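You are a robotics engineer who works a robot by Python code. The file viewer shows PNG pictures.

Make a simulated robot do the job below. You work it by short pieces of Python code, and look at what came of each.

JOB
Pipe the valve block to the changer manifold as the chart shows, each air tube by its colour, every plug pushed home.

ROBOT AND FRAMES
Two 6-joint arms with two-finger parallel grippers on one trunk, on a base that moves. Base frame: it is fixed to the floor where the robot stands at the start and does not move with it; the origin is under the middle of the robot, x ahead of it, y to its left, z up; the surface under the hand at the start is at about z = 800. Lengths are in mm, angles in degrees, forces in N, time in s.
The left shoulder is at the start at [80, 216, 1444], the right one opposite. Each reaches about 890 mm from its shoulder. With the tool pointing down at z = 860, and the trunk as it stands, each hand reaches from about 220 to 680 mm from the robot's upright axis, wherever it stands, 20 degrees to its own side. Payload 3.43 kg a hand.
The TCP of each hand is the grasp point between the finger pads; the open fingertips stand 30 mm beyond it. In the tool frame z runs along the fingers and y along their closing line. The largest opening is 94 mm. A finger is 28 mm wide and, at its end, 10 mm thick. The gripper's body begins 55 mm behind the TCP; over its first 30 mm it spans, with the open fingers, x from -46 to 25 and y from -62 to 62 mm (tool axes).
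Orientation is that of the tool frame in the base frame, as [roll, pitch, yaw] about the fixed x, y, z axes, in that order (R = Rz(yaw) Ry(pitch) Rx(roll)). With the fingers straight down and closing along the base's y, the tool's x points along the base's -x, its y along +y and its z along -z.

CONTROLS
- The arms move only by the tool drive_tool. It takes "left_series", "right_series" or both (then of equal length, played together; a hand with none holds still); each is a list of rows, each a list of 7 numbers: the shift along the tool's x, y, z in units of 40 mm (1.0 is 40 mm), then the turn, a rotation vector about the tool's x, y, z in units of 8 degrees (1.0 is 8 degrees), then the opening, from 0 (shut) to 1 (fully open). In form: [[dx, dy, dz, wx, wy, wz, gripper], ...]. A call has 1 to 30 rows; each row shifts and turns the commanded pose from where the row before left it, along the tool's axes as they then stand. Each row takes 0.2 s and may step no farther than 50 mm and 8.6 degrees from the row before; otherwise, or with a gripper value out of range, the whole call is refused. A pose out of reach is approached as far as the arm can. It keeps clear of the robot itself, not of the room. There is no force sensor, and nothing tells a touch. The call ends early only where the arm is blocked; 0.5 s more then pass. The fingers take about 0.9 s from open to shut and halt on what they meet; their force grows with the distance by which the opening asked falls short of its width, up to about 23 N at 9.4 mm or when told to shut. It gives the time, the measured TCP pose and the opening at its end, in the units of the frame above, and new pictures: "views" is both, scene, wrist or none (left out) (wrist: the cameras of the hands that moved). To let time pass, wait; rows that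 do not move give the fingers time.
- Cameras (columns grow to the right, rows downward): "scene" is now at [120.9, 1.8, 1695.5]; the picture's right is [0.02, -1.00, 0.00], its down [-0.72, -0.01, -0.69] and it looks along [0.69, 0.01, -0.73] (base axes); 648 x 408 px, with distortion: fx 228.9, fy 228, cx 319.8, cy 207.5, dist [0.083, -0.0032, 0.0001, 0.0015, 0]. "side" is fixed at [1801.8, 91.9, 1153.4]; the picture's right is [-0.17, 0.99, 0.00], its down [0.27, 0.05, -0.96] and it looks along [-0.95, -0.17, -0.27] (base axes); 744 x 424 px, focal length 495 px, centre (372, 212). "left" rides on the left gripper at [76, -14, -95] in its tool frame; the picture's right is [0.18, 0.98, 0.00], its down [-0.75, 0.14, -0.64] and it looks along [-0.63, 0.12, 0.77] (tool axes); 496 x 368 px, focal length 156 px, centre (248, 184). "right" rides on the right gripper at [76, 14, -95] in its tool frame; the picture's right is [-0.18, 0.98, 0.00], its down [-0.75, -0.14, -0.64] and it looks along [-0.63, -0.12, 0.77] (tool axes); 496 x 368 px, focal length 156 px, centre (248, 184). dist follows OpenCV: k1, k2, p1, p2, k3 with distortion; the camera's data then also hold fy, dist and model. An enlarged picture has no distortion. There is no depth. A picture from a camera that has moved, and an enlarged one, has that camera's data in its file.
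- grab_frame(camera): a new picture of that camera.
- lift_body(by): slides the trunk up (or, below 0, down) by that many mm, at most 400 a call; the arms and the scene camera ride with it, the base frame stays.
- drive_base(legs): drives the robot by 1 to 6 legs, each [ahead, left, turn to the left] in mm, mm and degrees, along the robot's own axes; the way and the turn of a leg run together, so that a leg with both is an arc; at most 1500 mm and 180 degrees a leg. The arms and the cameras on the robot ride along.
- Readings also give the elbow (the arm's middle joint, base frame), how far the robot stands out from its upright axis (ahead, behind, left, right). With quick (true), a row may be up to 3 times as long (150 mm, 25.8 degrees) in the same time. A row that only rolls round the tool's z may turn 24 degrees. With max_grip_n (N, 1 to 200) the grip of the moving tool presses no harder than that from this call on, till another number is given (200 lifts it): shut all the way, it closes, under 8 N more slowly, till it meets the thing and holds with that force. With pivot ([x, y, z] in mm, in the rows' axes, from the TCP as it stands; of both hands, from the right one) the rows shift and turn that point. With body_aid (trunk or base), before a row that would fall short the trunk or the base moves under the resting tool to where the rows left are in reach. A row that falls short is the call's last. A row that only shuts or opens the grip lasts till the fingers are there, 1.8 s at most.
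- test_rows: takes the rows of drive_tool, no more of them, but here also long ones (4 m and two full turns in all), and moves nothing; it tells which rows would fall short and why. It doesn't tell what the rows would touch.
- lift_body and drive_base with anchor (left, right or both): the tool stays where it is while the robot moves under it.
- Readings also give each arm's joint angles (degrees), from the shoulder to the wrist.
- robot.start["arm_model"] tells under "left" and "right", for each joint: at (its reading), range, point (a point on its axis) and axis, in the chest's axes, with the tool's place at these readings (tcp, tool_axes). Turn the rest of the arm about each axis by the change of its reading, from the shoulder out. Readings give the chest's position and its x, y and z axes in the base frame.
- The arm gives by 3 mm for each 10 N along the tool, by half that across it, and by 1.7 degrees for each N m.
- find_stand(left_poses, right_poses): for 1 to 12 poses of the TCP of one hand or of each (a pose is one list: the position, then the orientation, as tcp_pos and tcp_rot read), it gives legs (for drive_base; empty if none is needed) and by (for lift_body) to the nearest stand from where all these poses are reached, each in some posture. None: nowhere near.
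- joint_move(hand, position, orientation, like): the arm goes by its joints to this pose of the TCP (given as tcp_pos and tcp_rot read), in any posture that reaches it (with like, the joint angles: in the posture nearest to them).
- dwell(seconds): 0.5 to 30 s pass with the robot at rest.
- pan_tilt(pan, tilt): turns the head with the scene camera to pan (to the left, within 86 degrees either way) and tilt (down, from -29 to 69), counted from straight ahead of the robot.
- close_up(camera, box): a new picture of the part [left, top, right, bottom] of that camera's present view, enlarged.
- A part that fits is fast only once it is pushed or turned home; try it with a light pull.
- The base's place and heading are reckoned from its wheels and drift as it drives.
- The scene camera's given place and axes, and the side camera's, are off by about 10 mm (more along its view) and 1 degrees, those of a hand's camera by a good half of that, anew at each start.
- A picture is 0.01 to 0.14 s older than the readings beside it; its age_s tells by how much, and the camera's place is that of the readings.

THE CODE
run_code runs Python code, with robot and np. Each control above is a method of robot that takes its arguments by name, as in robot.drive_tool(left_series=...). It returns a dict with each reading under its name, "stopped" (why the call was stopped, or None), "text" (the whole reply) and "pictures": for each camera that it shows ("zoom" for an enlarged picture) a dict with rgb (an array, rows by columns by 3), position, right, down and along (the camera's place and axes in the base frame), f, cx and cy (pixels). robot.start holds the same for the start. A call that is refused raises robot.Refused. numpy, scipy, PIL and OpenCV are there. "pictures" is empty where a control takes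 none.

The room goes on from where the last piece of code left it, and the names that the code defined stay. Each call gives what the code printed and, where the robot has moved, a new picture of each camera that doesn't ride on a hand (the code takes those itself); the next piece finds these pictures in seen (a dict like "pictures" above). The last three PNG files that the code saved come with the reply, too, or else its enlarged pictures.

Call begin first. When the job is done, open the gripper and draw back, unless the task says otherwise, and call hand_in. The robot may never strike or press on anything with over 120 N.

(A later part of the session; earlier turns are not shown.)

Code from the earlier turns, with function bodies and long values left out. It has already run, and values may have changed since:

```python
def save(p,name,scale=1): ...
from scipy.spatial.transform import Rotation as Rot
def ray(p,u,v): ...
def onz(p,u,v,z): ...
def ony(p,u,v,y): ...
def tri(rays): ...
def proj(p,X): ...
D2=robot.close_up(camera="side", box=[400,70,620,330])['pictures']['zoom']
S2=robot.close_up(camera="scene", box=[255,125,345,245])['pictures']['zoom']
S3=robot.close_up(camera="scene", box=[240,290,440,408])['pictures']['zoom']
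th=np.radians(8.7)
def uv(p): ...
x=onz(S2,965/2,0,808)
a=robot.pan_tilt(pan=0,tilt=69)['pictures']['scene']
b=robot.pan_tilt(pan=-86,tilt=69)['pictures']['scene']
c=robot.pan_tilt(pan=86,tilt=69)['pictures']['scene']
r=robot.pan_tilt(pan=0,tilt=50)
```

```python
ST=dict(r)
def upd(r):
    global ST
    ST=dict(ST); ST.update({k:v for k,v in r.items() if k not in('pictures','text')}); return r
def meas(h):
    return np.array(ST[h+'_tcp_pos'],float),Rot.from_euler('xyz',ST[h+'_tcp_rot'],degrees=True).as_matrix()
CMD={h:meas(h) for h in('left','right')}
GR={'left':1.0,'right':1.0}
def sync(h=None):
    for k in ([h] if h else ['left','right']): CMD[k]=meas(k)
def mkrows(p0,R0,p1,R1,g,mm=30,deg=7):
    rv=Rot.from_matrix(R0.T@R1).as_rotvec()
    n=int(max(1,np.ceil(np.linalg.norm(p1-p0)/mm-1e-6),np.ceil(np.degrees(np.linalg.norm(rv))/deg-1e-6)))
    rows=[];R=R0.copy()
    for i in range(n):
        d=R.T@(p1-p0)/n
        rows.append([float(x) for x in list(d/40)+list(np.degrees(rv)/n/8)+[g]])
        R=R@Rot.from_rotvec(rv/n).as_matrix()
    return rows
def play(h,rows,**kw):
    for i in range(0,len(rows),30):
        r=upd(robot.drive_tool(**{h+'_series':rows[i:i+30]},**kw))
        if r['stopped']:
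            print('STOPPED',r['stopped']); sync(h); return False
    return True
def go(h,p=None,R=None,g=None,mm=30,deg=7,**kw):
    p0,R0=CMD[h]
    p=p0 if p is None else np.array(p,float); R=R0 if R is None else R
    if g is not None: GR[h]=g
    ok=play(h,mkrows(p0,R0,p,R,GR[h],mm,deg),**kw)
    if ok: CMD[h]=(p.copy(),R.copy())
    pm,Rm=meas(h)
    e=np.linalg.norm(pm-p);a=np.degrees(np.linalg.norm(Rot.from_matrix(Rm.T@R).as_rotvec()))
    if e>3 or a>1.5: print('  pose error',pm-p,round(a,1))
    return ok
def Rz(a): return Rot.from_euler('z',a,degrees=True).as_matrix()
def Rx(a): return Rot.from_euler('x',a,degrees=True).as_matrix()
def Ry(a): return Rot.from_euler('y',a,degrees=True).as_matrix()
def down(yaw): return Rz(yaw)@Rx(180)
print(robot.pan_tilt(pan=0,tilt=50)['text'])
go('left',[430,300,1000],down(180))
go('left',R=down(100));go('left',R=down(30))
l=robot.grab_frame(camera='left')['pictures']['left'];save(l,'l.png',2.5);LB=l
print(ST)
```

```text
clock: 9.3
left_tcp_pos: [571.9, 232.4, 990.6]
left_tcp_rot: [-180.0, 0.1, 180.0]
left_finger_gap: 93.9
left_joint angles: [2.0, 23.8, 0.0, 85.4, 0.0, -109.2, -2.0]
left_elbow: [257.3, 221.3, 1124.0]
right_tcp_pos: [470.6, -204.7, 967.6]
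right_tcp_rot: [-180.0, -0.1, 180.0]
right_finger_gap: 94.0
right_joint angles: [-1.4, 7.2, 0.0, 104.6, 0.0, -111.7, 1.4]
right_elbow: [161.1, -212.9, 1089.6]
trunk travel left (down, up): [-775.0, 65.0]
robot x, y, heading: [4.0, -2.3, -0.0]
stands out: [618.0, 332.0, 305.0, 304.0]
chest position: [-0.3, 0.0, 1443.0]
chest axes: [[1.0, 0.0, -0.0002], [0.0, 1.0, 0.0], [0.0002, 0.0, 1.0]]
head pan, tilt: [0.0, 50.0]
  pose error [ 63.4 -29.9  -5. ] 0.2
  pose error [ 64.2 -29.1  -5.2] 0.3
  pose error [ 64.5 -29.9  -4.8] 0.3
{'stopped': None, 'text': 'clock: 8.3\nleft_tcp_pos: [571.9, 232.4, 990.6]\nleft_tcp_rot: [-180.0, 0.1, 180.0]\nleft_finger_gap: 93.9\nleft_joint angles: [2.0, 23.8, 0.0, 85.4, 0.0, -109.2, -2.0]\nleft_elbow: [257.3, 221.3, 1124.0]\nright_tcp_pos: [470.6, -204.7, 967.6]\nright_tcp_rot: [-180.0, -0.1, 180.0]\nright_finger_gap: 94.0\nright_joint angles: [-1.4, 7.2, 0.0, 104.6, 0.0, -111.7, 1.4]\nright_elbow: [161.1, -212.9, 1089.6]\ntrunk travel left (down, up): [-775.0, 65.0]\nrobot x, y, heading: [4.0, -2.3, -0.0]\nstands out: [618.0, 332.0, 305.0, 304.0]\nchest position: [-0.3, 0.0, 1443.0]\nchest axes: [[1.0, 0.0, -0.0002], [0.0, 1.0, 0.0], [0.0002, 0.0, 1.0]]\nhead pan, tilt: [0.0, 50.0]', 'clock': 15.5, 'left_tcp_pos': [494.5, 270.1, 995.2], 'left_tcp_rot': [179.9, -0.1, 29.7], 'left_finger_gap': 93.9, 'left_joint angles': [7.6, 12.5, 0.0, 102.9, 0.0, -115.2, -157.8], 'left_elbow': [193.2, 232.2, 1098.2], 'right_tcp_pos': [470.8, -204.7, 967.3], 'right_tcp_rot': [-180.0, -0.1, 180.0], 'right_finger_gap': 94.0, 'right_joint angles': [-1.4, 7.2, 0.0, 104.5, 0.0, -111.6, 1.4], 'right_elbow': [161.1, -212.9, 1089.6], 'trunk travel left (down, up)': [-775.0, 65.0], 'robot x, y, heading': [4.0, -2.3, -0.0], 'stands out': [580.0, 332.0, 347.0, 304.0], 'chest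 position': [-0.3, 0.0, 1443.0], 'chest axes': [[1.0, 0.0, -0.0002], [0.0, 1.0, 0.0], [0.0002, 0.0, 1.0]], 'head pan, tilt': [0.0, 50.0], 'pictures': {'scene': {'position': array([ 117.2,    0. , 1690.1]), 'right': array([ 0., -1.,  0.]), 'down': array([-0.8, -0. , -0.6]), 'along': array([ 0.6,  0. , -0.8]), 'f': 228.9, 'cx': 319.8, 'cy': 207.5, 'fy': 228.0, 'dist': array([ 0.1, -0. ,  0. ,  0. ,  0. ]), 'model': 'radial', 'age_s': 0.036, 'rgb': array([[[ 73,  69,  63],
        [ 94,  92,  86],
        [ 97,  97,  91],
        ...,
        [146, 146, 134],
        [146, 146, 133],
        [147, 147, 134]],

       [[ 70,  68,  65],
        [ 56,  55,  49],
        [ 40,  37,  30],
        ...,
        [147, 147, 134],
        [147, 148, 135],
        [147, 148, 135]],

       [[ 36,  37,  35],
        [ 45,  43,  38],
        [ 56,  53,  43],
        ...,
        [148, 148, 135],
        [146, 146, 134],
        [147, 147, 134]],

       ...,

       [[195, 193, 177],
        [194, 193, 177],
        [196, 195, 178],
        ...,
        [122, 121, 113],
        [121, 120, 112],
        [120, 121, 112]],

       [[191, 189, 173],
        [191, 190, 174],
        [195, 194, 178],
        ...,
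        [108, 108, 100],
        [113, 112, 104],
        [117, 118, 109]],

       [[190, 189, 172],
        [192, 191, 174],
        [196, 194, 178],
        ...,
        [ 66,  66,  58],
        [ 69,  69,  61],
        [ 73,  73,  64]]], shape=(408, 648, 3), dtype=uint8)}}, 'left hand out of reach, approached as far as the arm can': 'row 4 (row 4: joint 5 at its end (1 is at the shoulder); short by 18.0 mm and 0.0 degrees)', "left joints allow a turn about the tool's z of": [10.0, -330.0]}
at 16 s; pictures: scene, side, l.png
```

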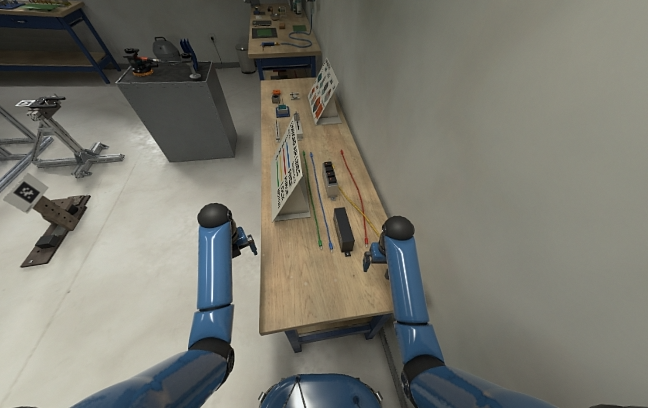

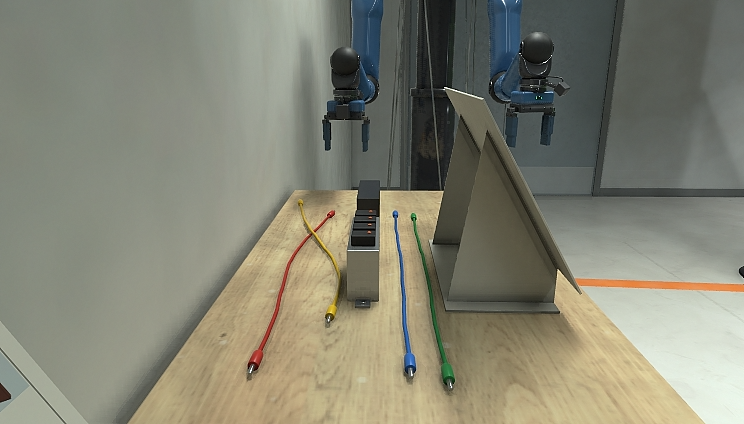

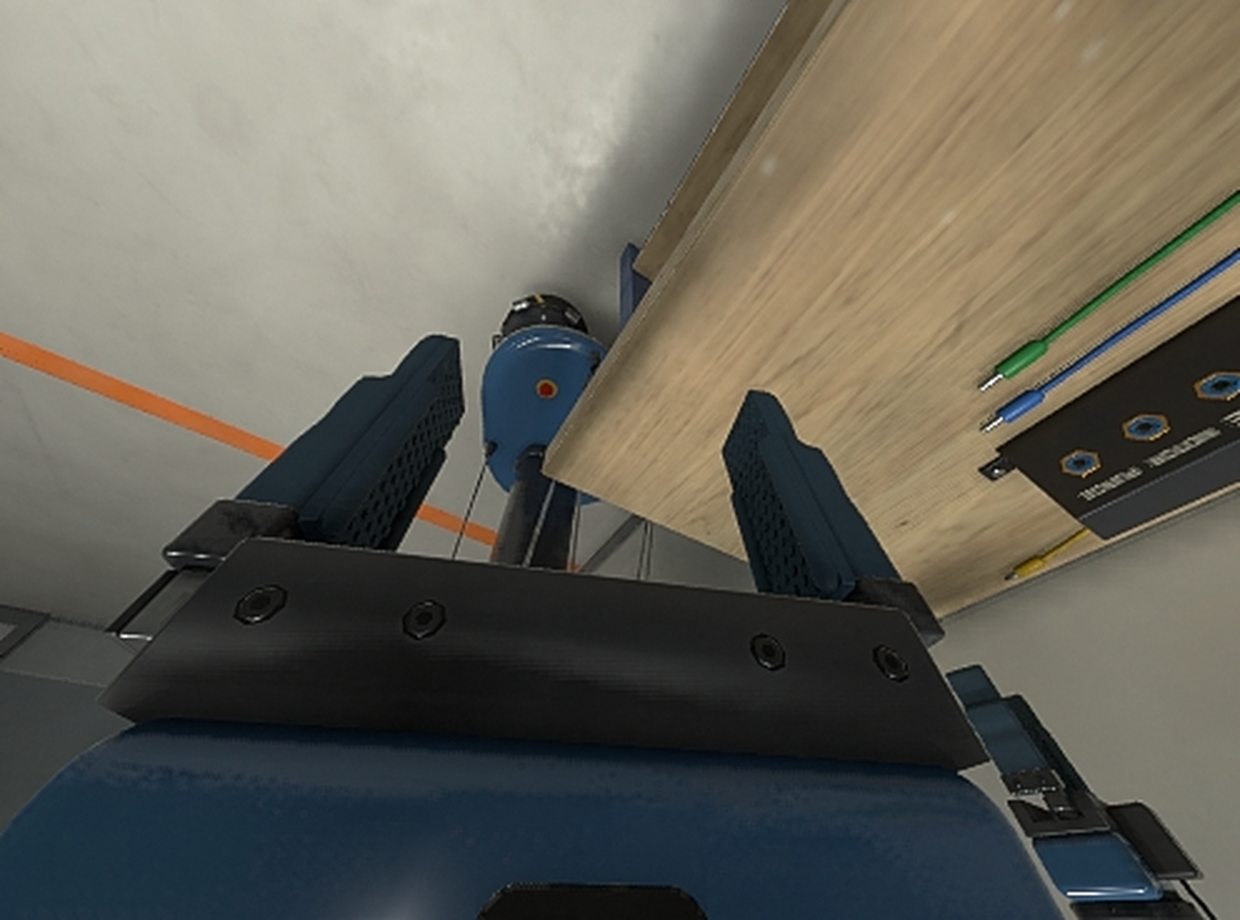

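```python
def upd(r):
    global ST,LAST
    LAST=r
    ST={k:v for k,v in r.items() if k not in('pictures','text')}
    for k in ST:
        if 'reach' in k or 'block' in k: print('  !!',k,ST[k])
    return r
def go(h,p=None,R=None,g=None,mm=30,deg=7,**kw):
    p0,R0=CMD[h]
    p=p0 if p is None else np.array(p,float); R=R0 if R is None else R
    if g is not None: GR[h]=g
    ok=play(h,mkrows(p0,R0,p,R,GR[h],mm,deg),**kw)
    if ok: CMD[h]=(p.copy(),R.copy())
    pm,Rm=meas(h)
    e=np.linalg.norm(pm-p);a=np.degrees(np.linalg.norm(Rot.from_matrix(Rm.T@R).as_rotvec()))
    if e>3.5 or a>1.5: print('  pose error',pm-p,round(a,1))
    return ok
def play(h,rows,**kw):
    for i in range(0,len(rows),30):
        r=upd(robot.drive_tool(**{h+'_series':rows[i:i+30]},**kw))
        if r['stopped'] or any('reach' in k for k in r):
            print('STOPPED',r['stopped']); sync(h); return False
    return True
sync()
Z1=robot.close_up(camera='left',box=[170,80,300,230])['pictures']['zoom']
robot.pan_tilt(pan=0,tilt=58)
Z2=robot.close_up(camera='scene',box=[230,280,430,408])['pictures']['zoom']
Z3=robot.close_up(camera='side',box=[300,0,600,170])['pictures']['zoom']
save(Z1,'a.png',2.5);save(Z2,'b.png',2);save(Z3,'c.png',2)
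```

```text
at 17 s; pictures: scene, side, a.png, b.png, c.png
```

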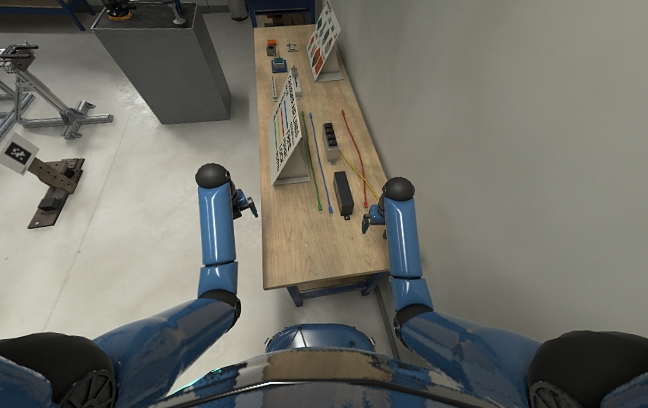

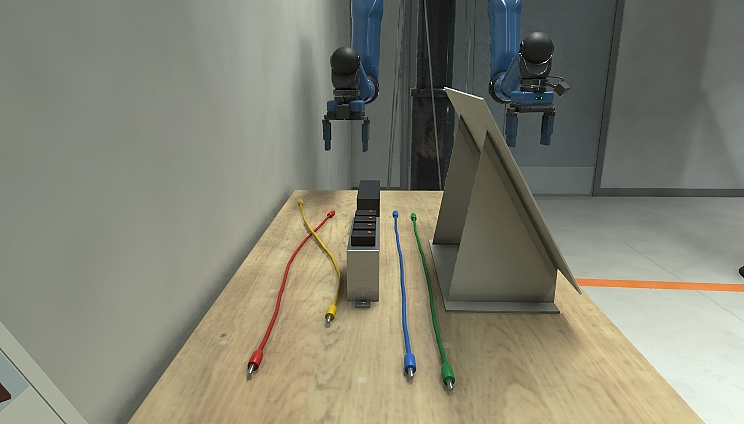

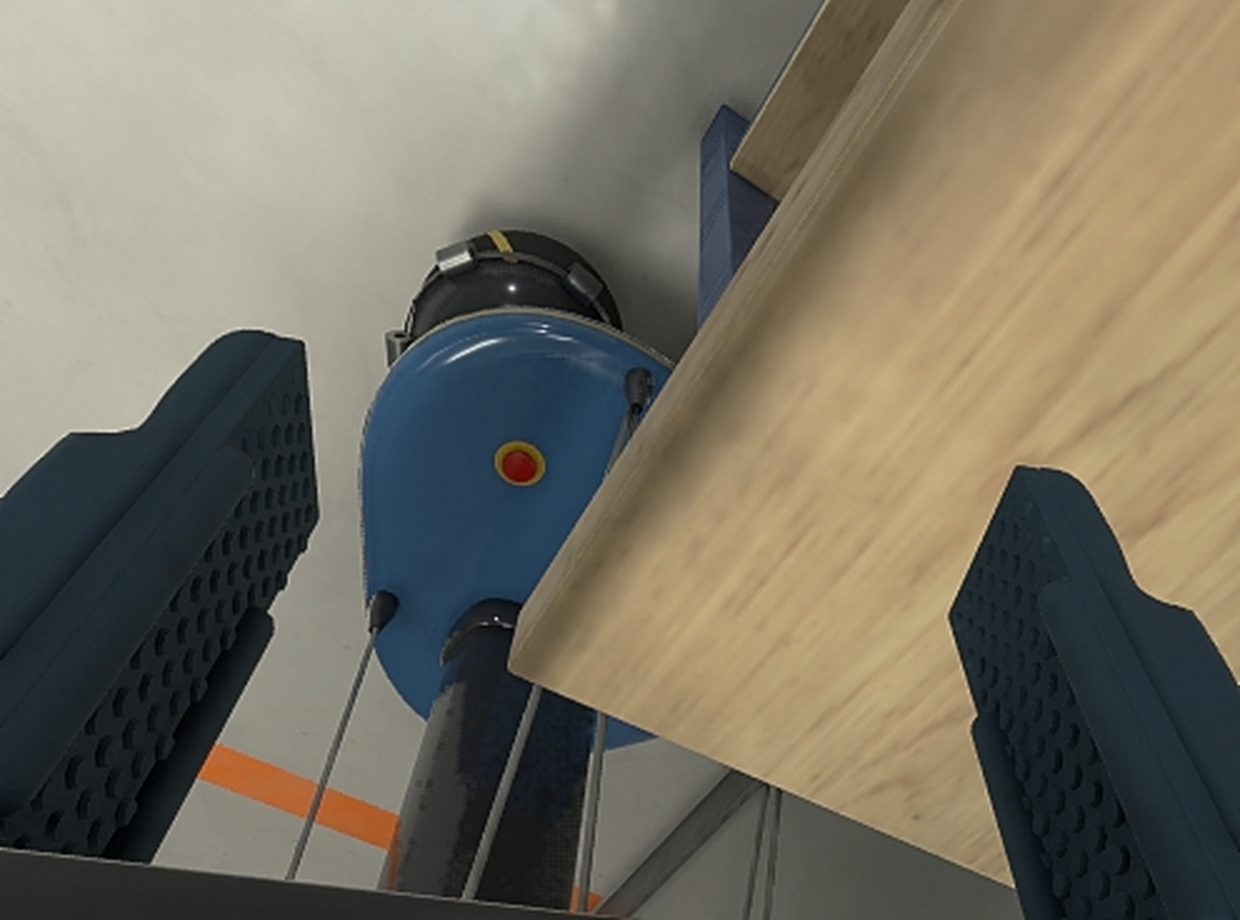

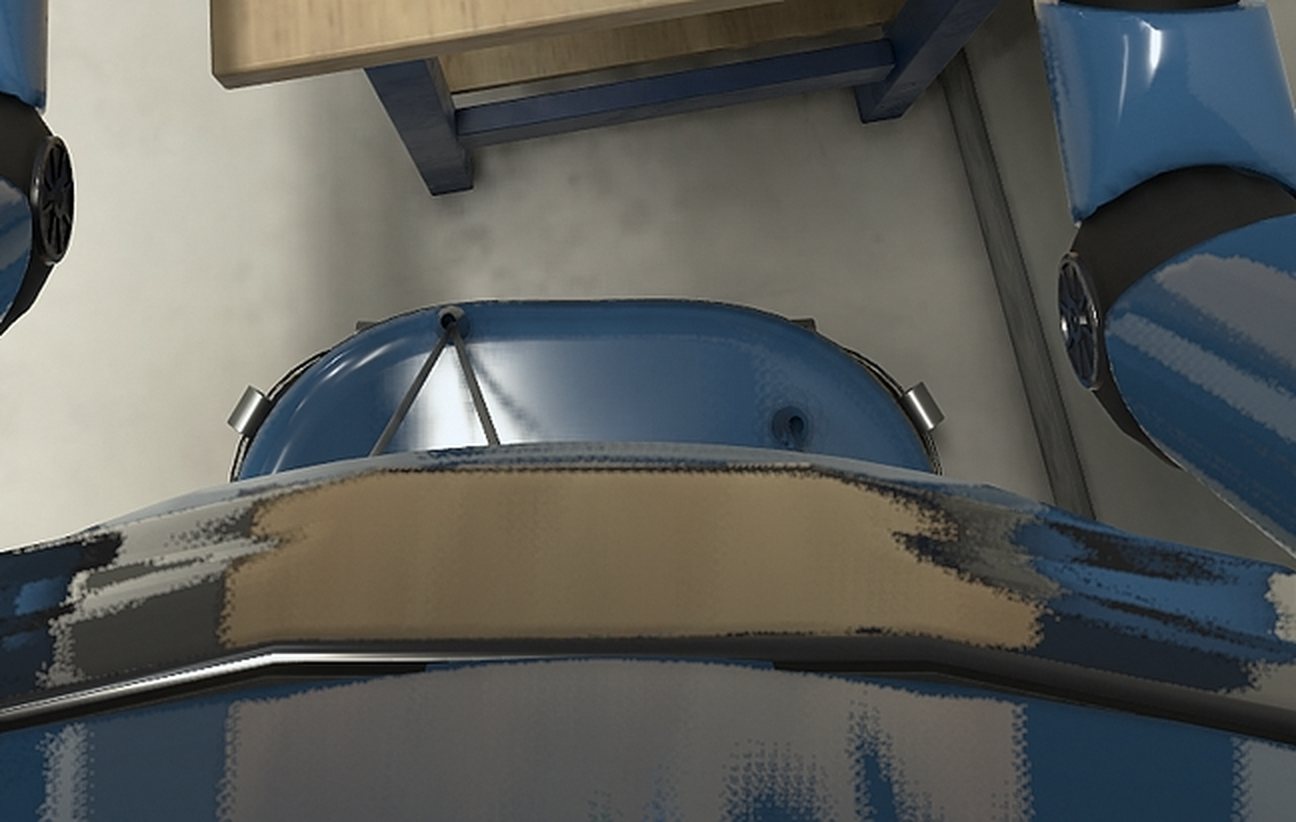

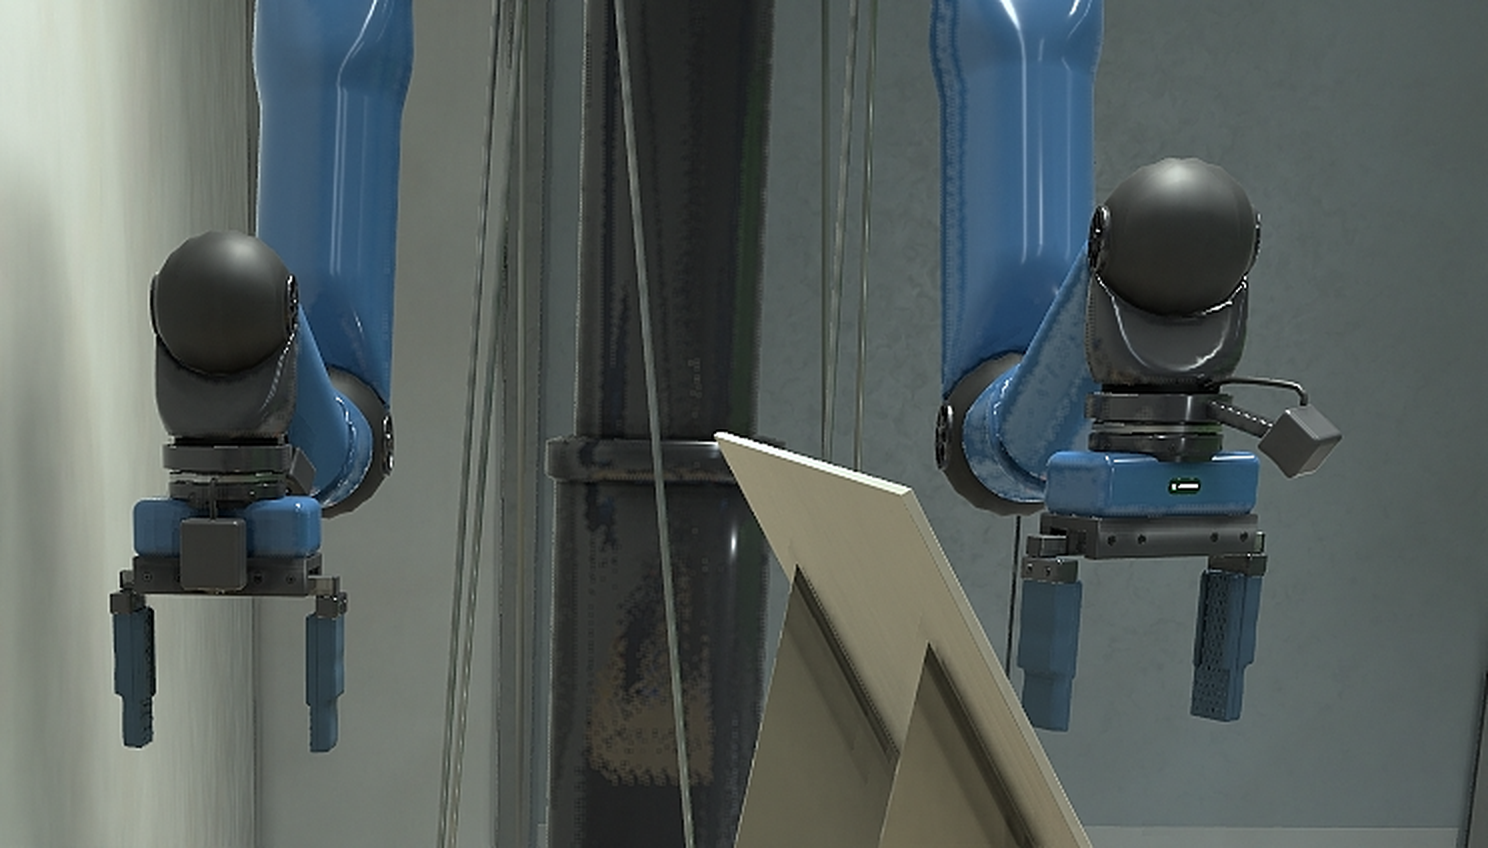

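```python
for k,(s,d) in {'stay':((452,320),(638,378)),'bumper':((250,408),(455,258)),'bumper2':((365,326),(583,282))}.items():
    x,e=tri([ray(Z2,s[0]/2,s[1]/2),ray(Z1,d[0]/2.5,d[1]/2.5)]);print(k,x,e)
for z in (200,250,300,350): print(z,[onz(Z2,a/2,b/2,z) for a,b in((580,299),(700,303),(800,328),(880,385),(935,465))])
print('crossbar',[uv(onz(Z2,660/2,78/2,z)) for z in (100,150,200,250)], uv(onz(Z2,432/2,194/2,0)))
AM=robot.start['arm_model']
def fk(h,q,full=False):
    m=AM[h];T=np.eye(4);pts=[]
    for i in range(7):
        a=np.array(m['axis'][i],float);p=np.array(m['point'][i],float)
        pts.append(T[:3,:3]@p+T[:3,3])
        if np.linalg.norm(a)<.5: continue
        Ri=Rot.from_rotvec(a/np.linalg.norm(a)*np.radians(q[i]-m['at'][i])).as_matrix()
        Ti=np.eye(4);Ti[:3,:3]=Ri;Ti[:3,3]=p-Ri@p;T=T@Ti
    p=T[:3,:3]@np.array(m['tcp'])+T[:3,3];R=T[:3,:3]@np.array(m['tool_axes']).T
    return (p,R,np.array(pts)) if full else (p,R)
p,R=fk('left',ST['left_joint angles']);print(p+ST['chest position'],Rot.from_matrix(R).as_euler('xyz',degrees=True),ST['left_tcp_pos'])
print(robot.find_stand(right_poses=[[1065,15,874,180,0,98.7]])['text'])
print(robot.find_stand(right_poses=[[1065,15,874,180,0,98.7],[950,-5,874,180,0,98.7],[630,-50,874,180,0,98.7]])['text'])
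```

```text
stay [227.3 113.5 256.3] [2.65, 2.65]
bumper [167.8 296.  149. ] [2.8, 2.8]
bumper2 [232.3 194.6 165.3] [1.11, 1.11]
200 [array([250.1,   4.4, 200. ]), array([ 247.1, -100.6,  200. ]), array([ 227.6, -186.6,  200. ]), array([ 184.4, -251.7,  200. ]), array([ 126.1, -291.5,  200. ])]
250 [array([245.3,   4.2, 250. ]), array([242.3, -97.2, 250. ]), array([ 223.6, -180.3,  250. ]), array([ 181.8, -243.2,  250. ]), array([ 125.4, -281.6,  250. ])]
300 [array([240.5,   4.1, 300. ]), array([237.6, -93.8, 300. ]), array([ 219.5, -174. ,  300. ]), array([ 179.1, -234.6,  300. ]), array([ 124.8, -271.8,  300. ])]
350 [array([235.6,   3.9, 350. ]), array([232.9, -90.4, 350. ]), array([ 215.4, -167.7,  350. ]), array([ 176.5, -226.1,  350. ]), array([ 124.1, -261.9,  350. ])]
crossbar [array([ 442.9, -143.9,  100. ]), array([ 432.3, -139.8,  150. ]), array([ 421.6, -135.8,  200. ]), array([ 410.9, -131.7,  250. ])] [386.1 100.1   0. ]
[493.9 270.9 995.3] [179.9  -0.2  29.8] [494.5, 270.1, 995.2]
legs: [[600.0, 525.0, 0.0]]
by: -100.0
legs: [[600.0, 525.0, 0.0]]
by: -100.0
at 17 s; pictures: scene, side
```

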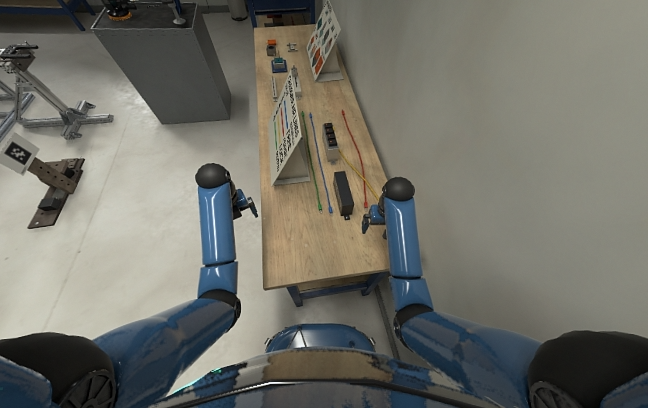

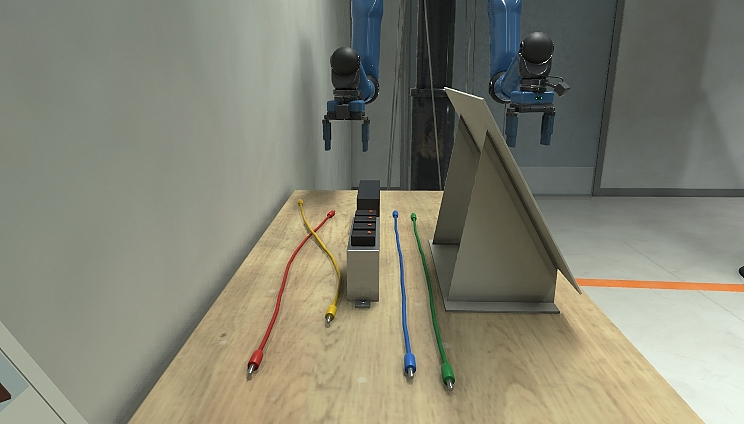

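```python
print([uv(onz(Z2,a/2,b/2,0)) for a,b in((1040,480),(945,85),(1085,480))])
r=upd(robot.drive_base(legs=[[0,0,68.7]]));sync();print(r['text'])
r=upd(robot.pan_tilt(pan=-40,tilt=58))
Z2=robot.close_up(camera='scene',box=[200,150,560,408])['pictures']['zoom'];save(Z2,'b.png',2)
```

```text
[array([  50.5, -441. ,    0. ]), array([ 411.5, -451. ,    0. ]), array([  44.1, -482.9,    0. ])]
clock: 19.8
left_tcp_pos: [-65.2, 559.5, 995.8]
left_tcp_rot: [179.8, -0.1, 97.8]
left_finger_gap: 93.9
left_joint angles: [7.6, 12.4, 0.0, 103.1, 0.1, -115.3, -157.6]
left_elbow: [-142.0, 266.7, 1098.4]
right_tcp_pos: [368.1, 359.8, 966.1]
right_tcp_rot: [-179.9, 0.0, -112.0]
right_finger_gap: 94.0
right_joint angles: [-1.4, 7.2, 0.0, 104.4, -0.1, -111.7, 1.4]
right_elbow: [261.5, 68.9, 1089.1]
trunk travel left (down, up): [-775.0, 65.0]
robot x, y, heading: [-0.6, -1.7, 68.0]
stands out: [579.0, 398.0, 364.0, 362.0]
chest position: [-0.6, 1.1, 1443.1]
chest axes: [[0.376, 0.9266, -0.0002], [-0.9266, 0.376, -0.0005], [-0.0004, 0.0003, 1.0]]
head pan, tilt: [0.0, 58.0]
at 21 s; pictures: scene, side, b.png
```

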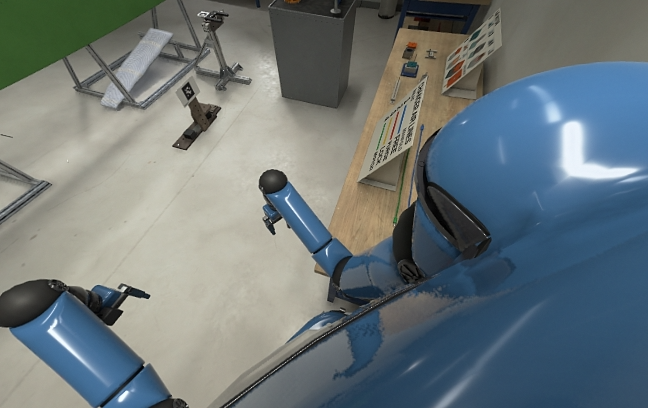

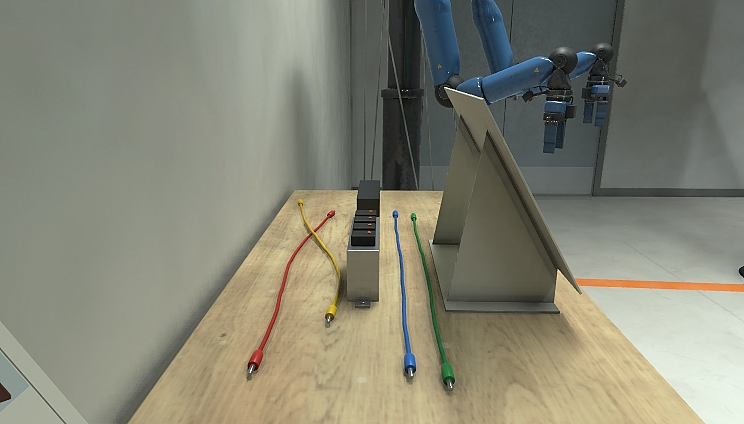

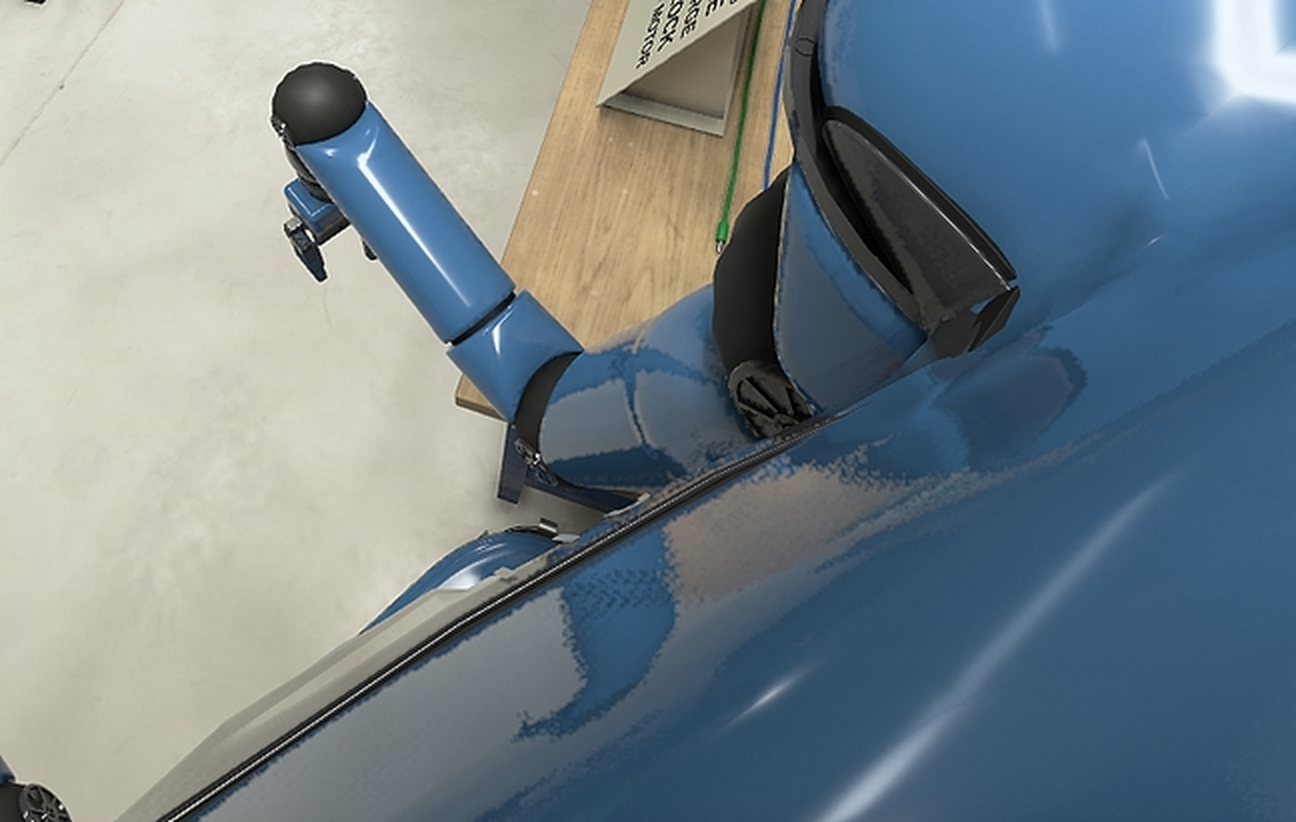

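```python
go('left',R=down(120));
l=robot.grab_frame(camera='left')['pictures']['left'];save(l,'l.png',2.5)
print(ST['left_joint angles'])
go('right',R=down(180));go('right',R=down(110))
rr=robot.grab_frame(camera='right')['pictures']['right'];save(rr,'r.png',2.5)
print(ST)
```

```text
[7.5, 12.4, 0.0, 102.8, 0.0, -115.1, -135.4]
{'stopped': None, 'clock': 27.2, 'left_tcp_pos': [-64.3, 559.4, 994.4], 'left_tcp_rot': [179.9, 0.0, 119.7], 'left_finger_gap': 93.9, 'left_joint angles': [7.5, 12.4, 0.0, 102.8, 0.0, -115.1, -135.5], 'left_elbow': [-142.0, 266.7, 1098.4], 'right_tcp_pos': [367.6, 358.9, 965.0], 'right_tcp_rot': [180.0, 0.3, 110.0], 'right_finger_gap': 94.0, 'right_joint angles': [-1.5, 7.3, 0.0, 104.3, -0.1, -111.8, 139.4], 'right_elbow': [260.3, 71.0, 1086.6], "right joints allow a turn about the tool's z of": [30.0, -310.0], 'trunk travel left (down, up)': [-775.0, 65.0], 'robot x, y, heading': [-0.6, -1.7, 67.9], 'stands out': [565.0, 398.0, 366.0, 362.0], 'chest position': [-0.5, -0.2, 1443.3], 'chest axes': [[0.3771, 0.9262, -0.0002], [-0.9262, 0.3771, 0.0], [0.0001, 0.0002, 1.0]], 'head pan, tilt': [-40.0, 58.0]}
at 27 s; pictures: scene, side, l.png, r.png
```

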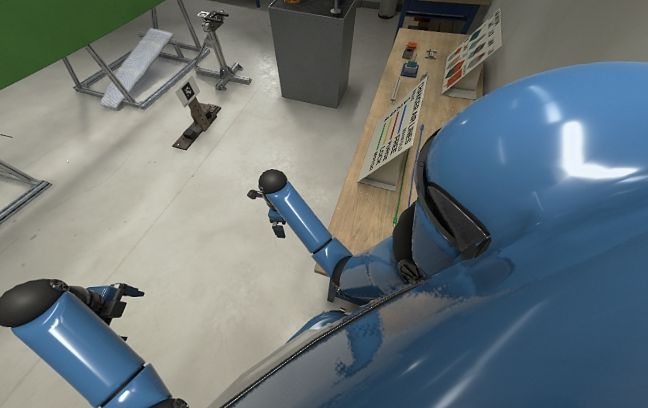

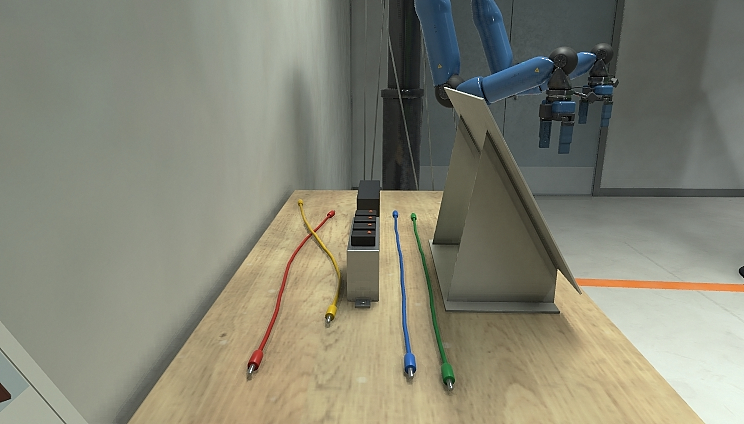

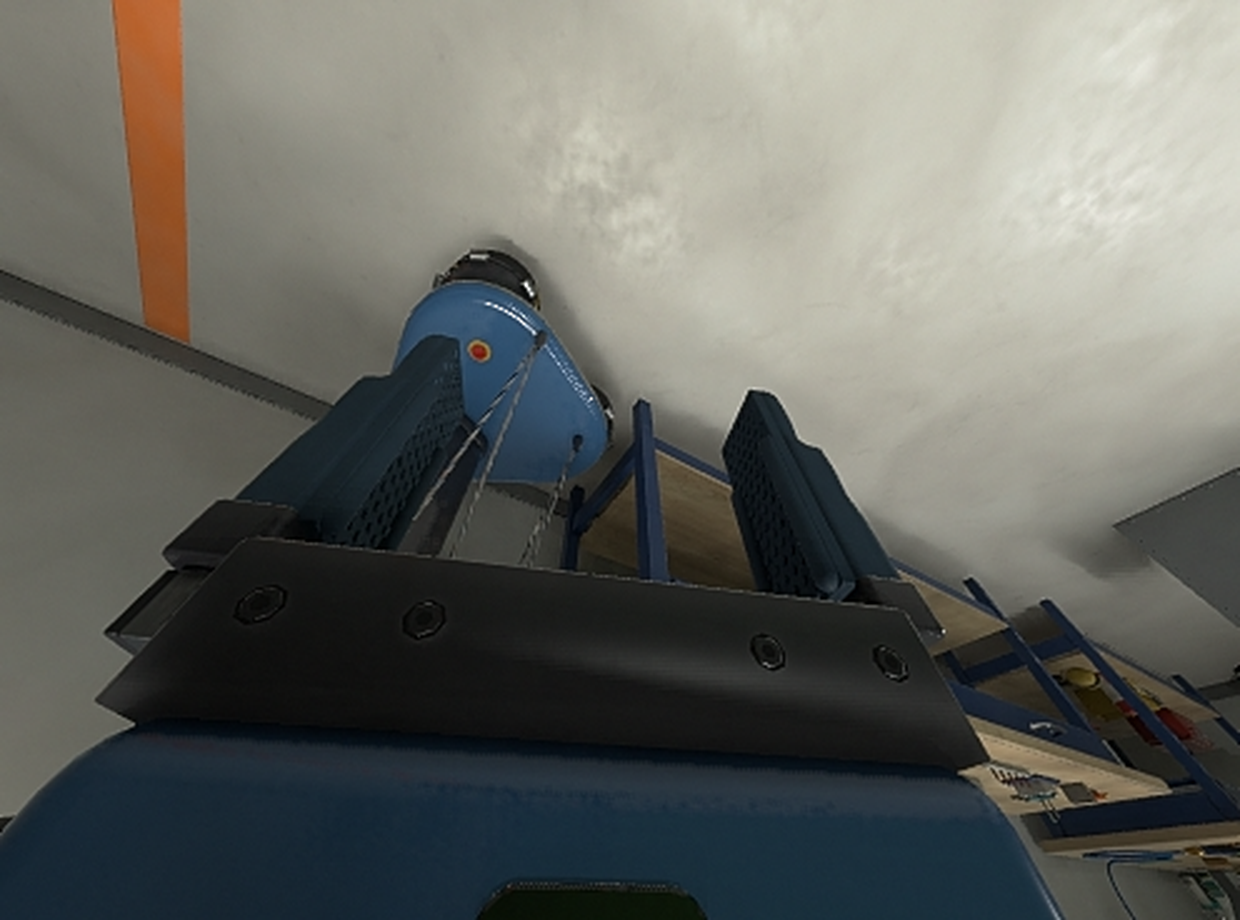

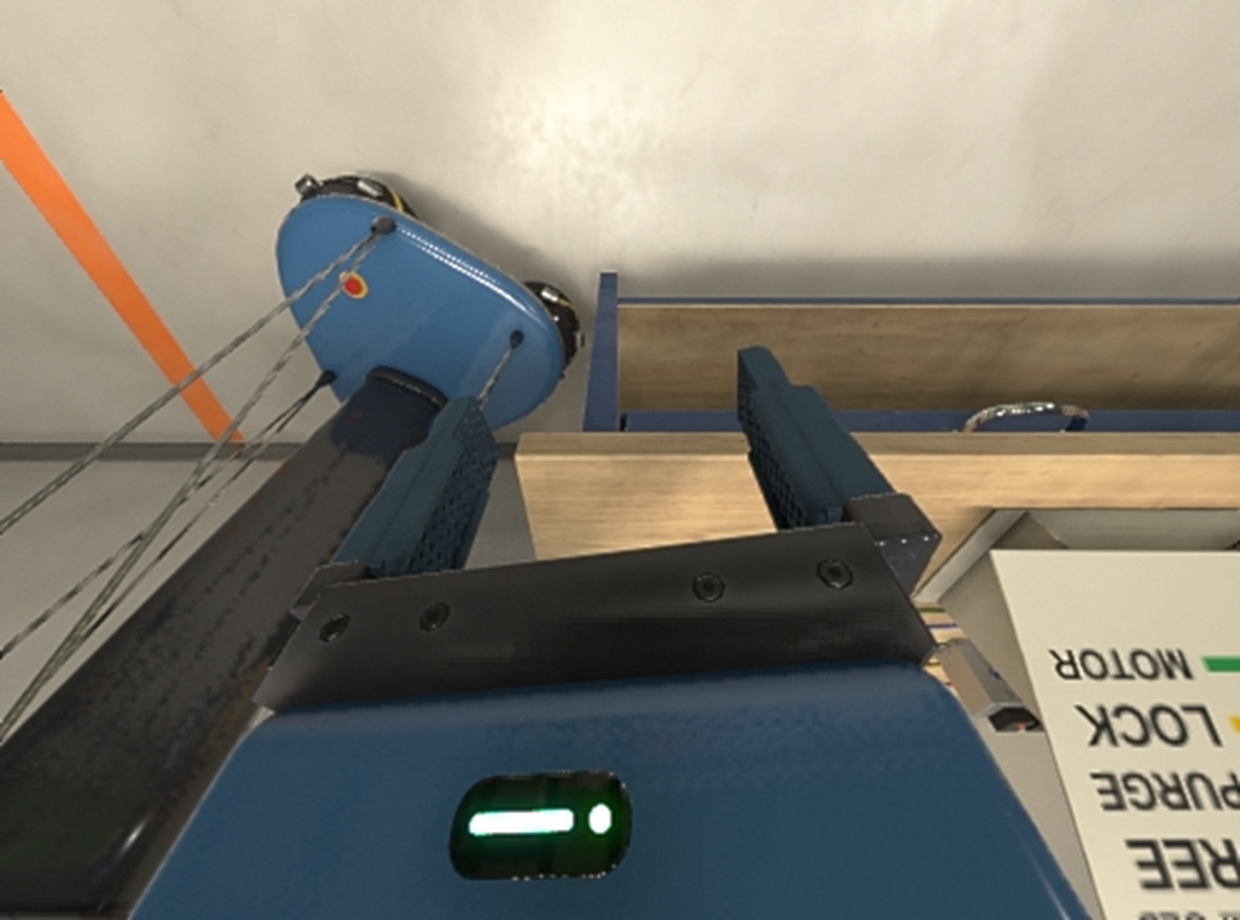

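```python
A=robot.close_up(camera='left',box=[200,140,290,230])['pictures']['zoom'];save(A,'a.png',2.5)
B=robot.close_up(camera='right',box=[170,90,290,190])['pictures']['zoom'];save(B,'b.png',2.5)
```

```text
at 27 s; pictures: a.png, b.png
```

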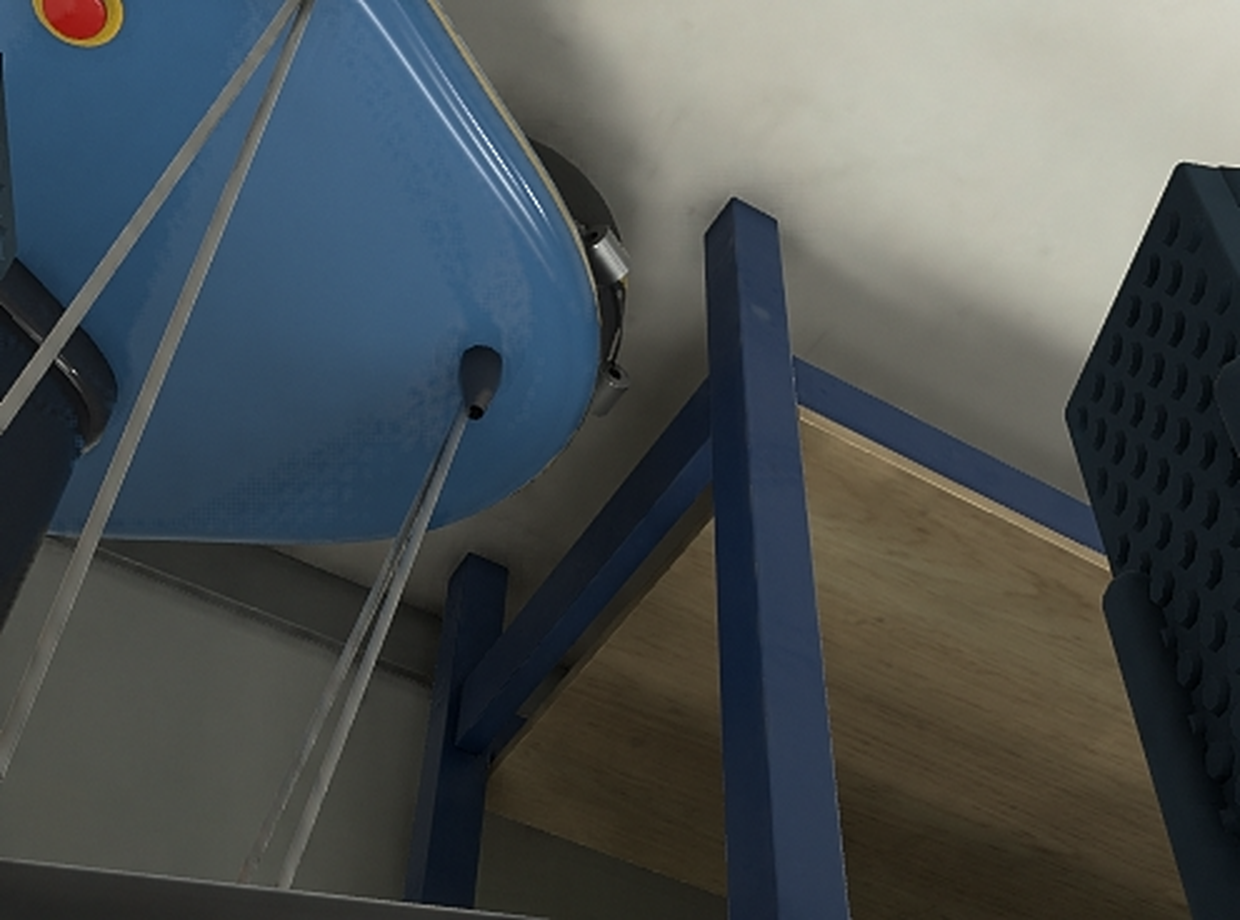

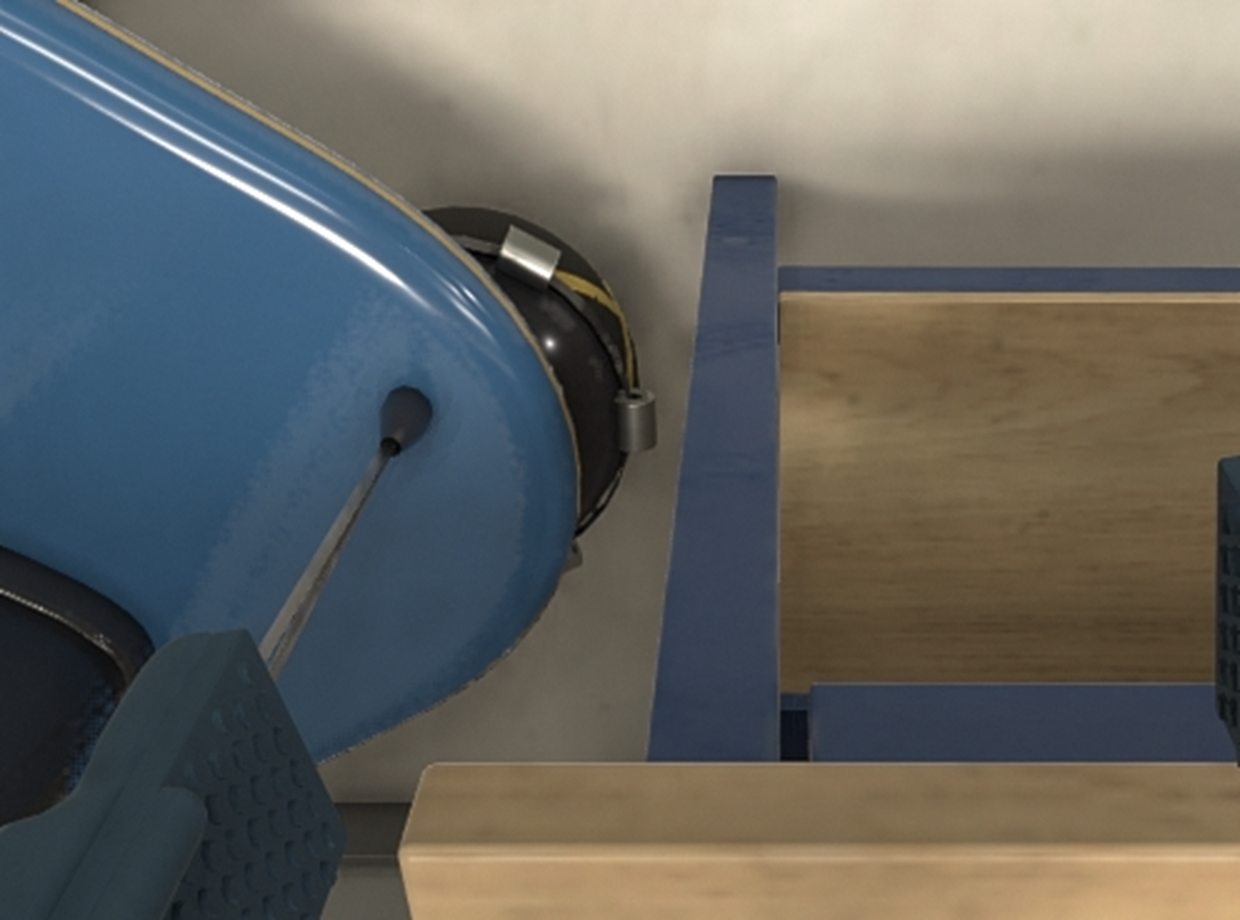

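```python
s=2.5
print('leg',uv(onz(B,714/s,176/s,0)),uv(onz(B,776/s,176/s,0)),uv(onz(A,734/s,197/s,0)),uv(onz(A,705/s,235/s,0)),'far leg',uv(onz(A,470/s,553/s,0)))
print('wall',uv(onz(B,370/s,803/s,0)),uv(onz(A,440/s,617/s,0)),uv(onz(A,290/s,555/s,0)))
x,e=tri([ray(A,612/s,390/s),ray(B,637/s,420/s)]);print('roller',uv(x),e)
x,e=tri([ray(A,478/s,411/s),ray(B,391/s,448/s)]);print('stay',uv(x),e)
print('roller edge',uv(onz(B,656/s,420/s,150)),'hull',uv(onz(B,580/s,480/s,220)))
print('tbl corner',uv(onz(B,400/s,855/s,808)))
for z in (120,150,180,210):print(z,uv(onz(A,465/s,680/s,z)),uv(onz(A,458/s,745/s,z)))
```

```text
leg [369.7 101.6   0. ] [412.3 102.    0. ] [378.4 109.5   0. ] [378.   68.3   0. ] far leg [ 380.2 -340.2    0. ]
wall [  37.4 -445.2    0. ] [ 395.  -431.5    0. ] [ 237.7 -431.     0. ]
roller [327.5   6.2 173.1] [5.53, 5.53]
stay [209.5  51.8 323.3] [4.22, 4.22]
roller edge [335.  -9. 150.] hull [292.1 -18.5 220. ]
tbl corner [331.1 167.3 808. ]
120 [ 404.9 -374.9  120. ] [ 440.8 -458.2  120. ]
150 [ 391.8 -343.8  150. ] [ 426.5 -424.5  150. ]
180 [ 378.7 -312.7  180. ] [ 412.3 -390.8  180. ]
210 [ 365.6 -281.5  210. ] [ 398.1 -357.1  210. ]
at 27 s; pictures: none, as the robot has not moved
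```

```python
def W(u,v,z): return np.array([u*np.cos(th)-v*np.sin(th),u*np.sin(th)+v*np.cos(th),z],float)
def base_to(u,v,dturn=0):
    x,y,hd=ST['robot x, y, heading'];d=W(u,v,0)-[x,y,0];d=Rz(-hd)@d
    r=upd(robot.drive_base(legs=[[float(d[0]),float(d[1]),dturn]]));sync()
    x,y,hd=ST['robot x, y, heading'];print(r['stopped'],uv([x,y,0]),hd,ST['stands out'])
base_to(15,-85)
B=robot.close_up(camera='right',box=[130,60,290,190])['pictures']['zoom'];save(B,'b.png',2.5)
A=robot.close_up(camera='left',box=[130,90,290,230])['pictures']['zoom'];save(A,'a.png',2.5)
```

```text
None [ 16.7 -89.2   0. ] 67.7 [564.0, 369.0, 365.0, 370.0]
at 29 s; pictures: scene, side, b.png, a.png
```

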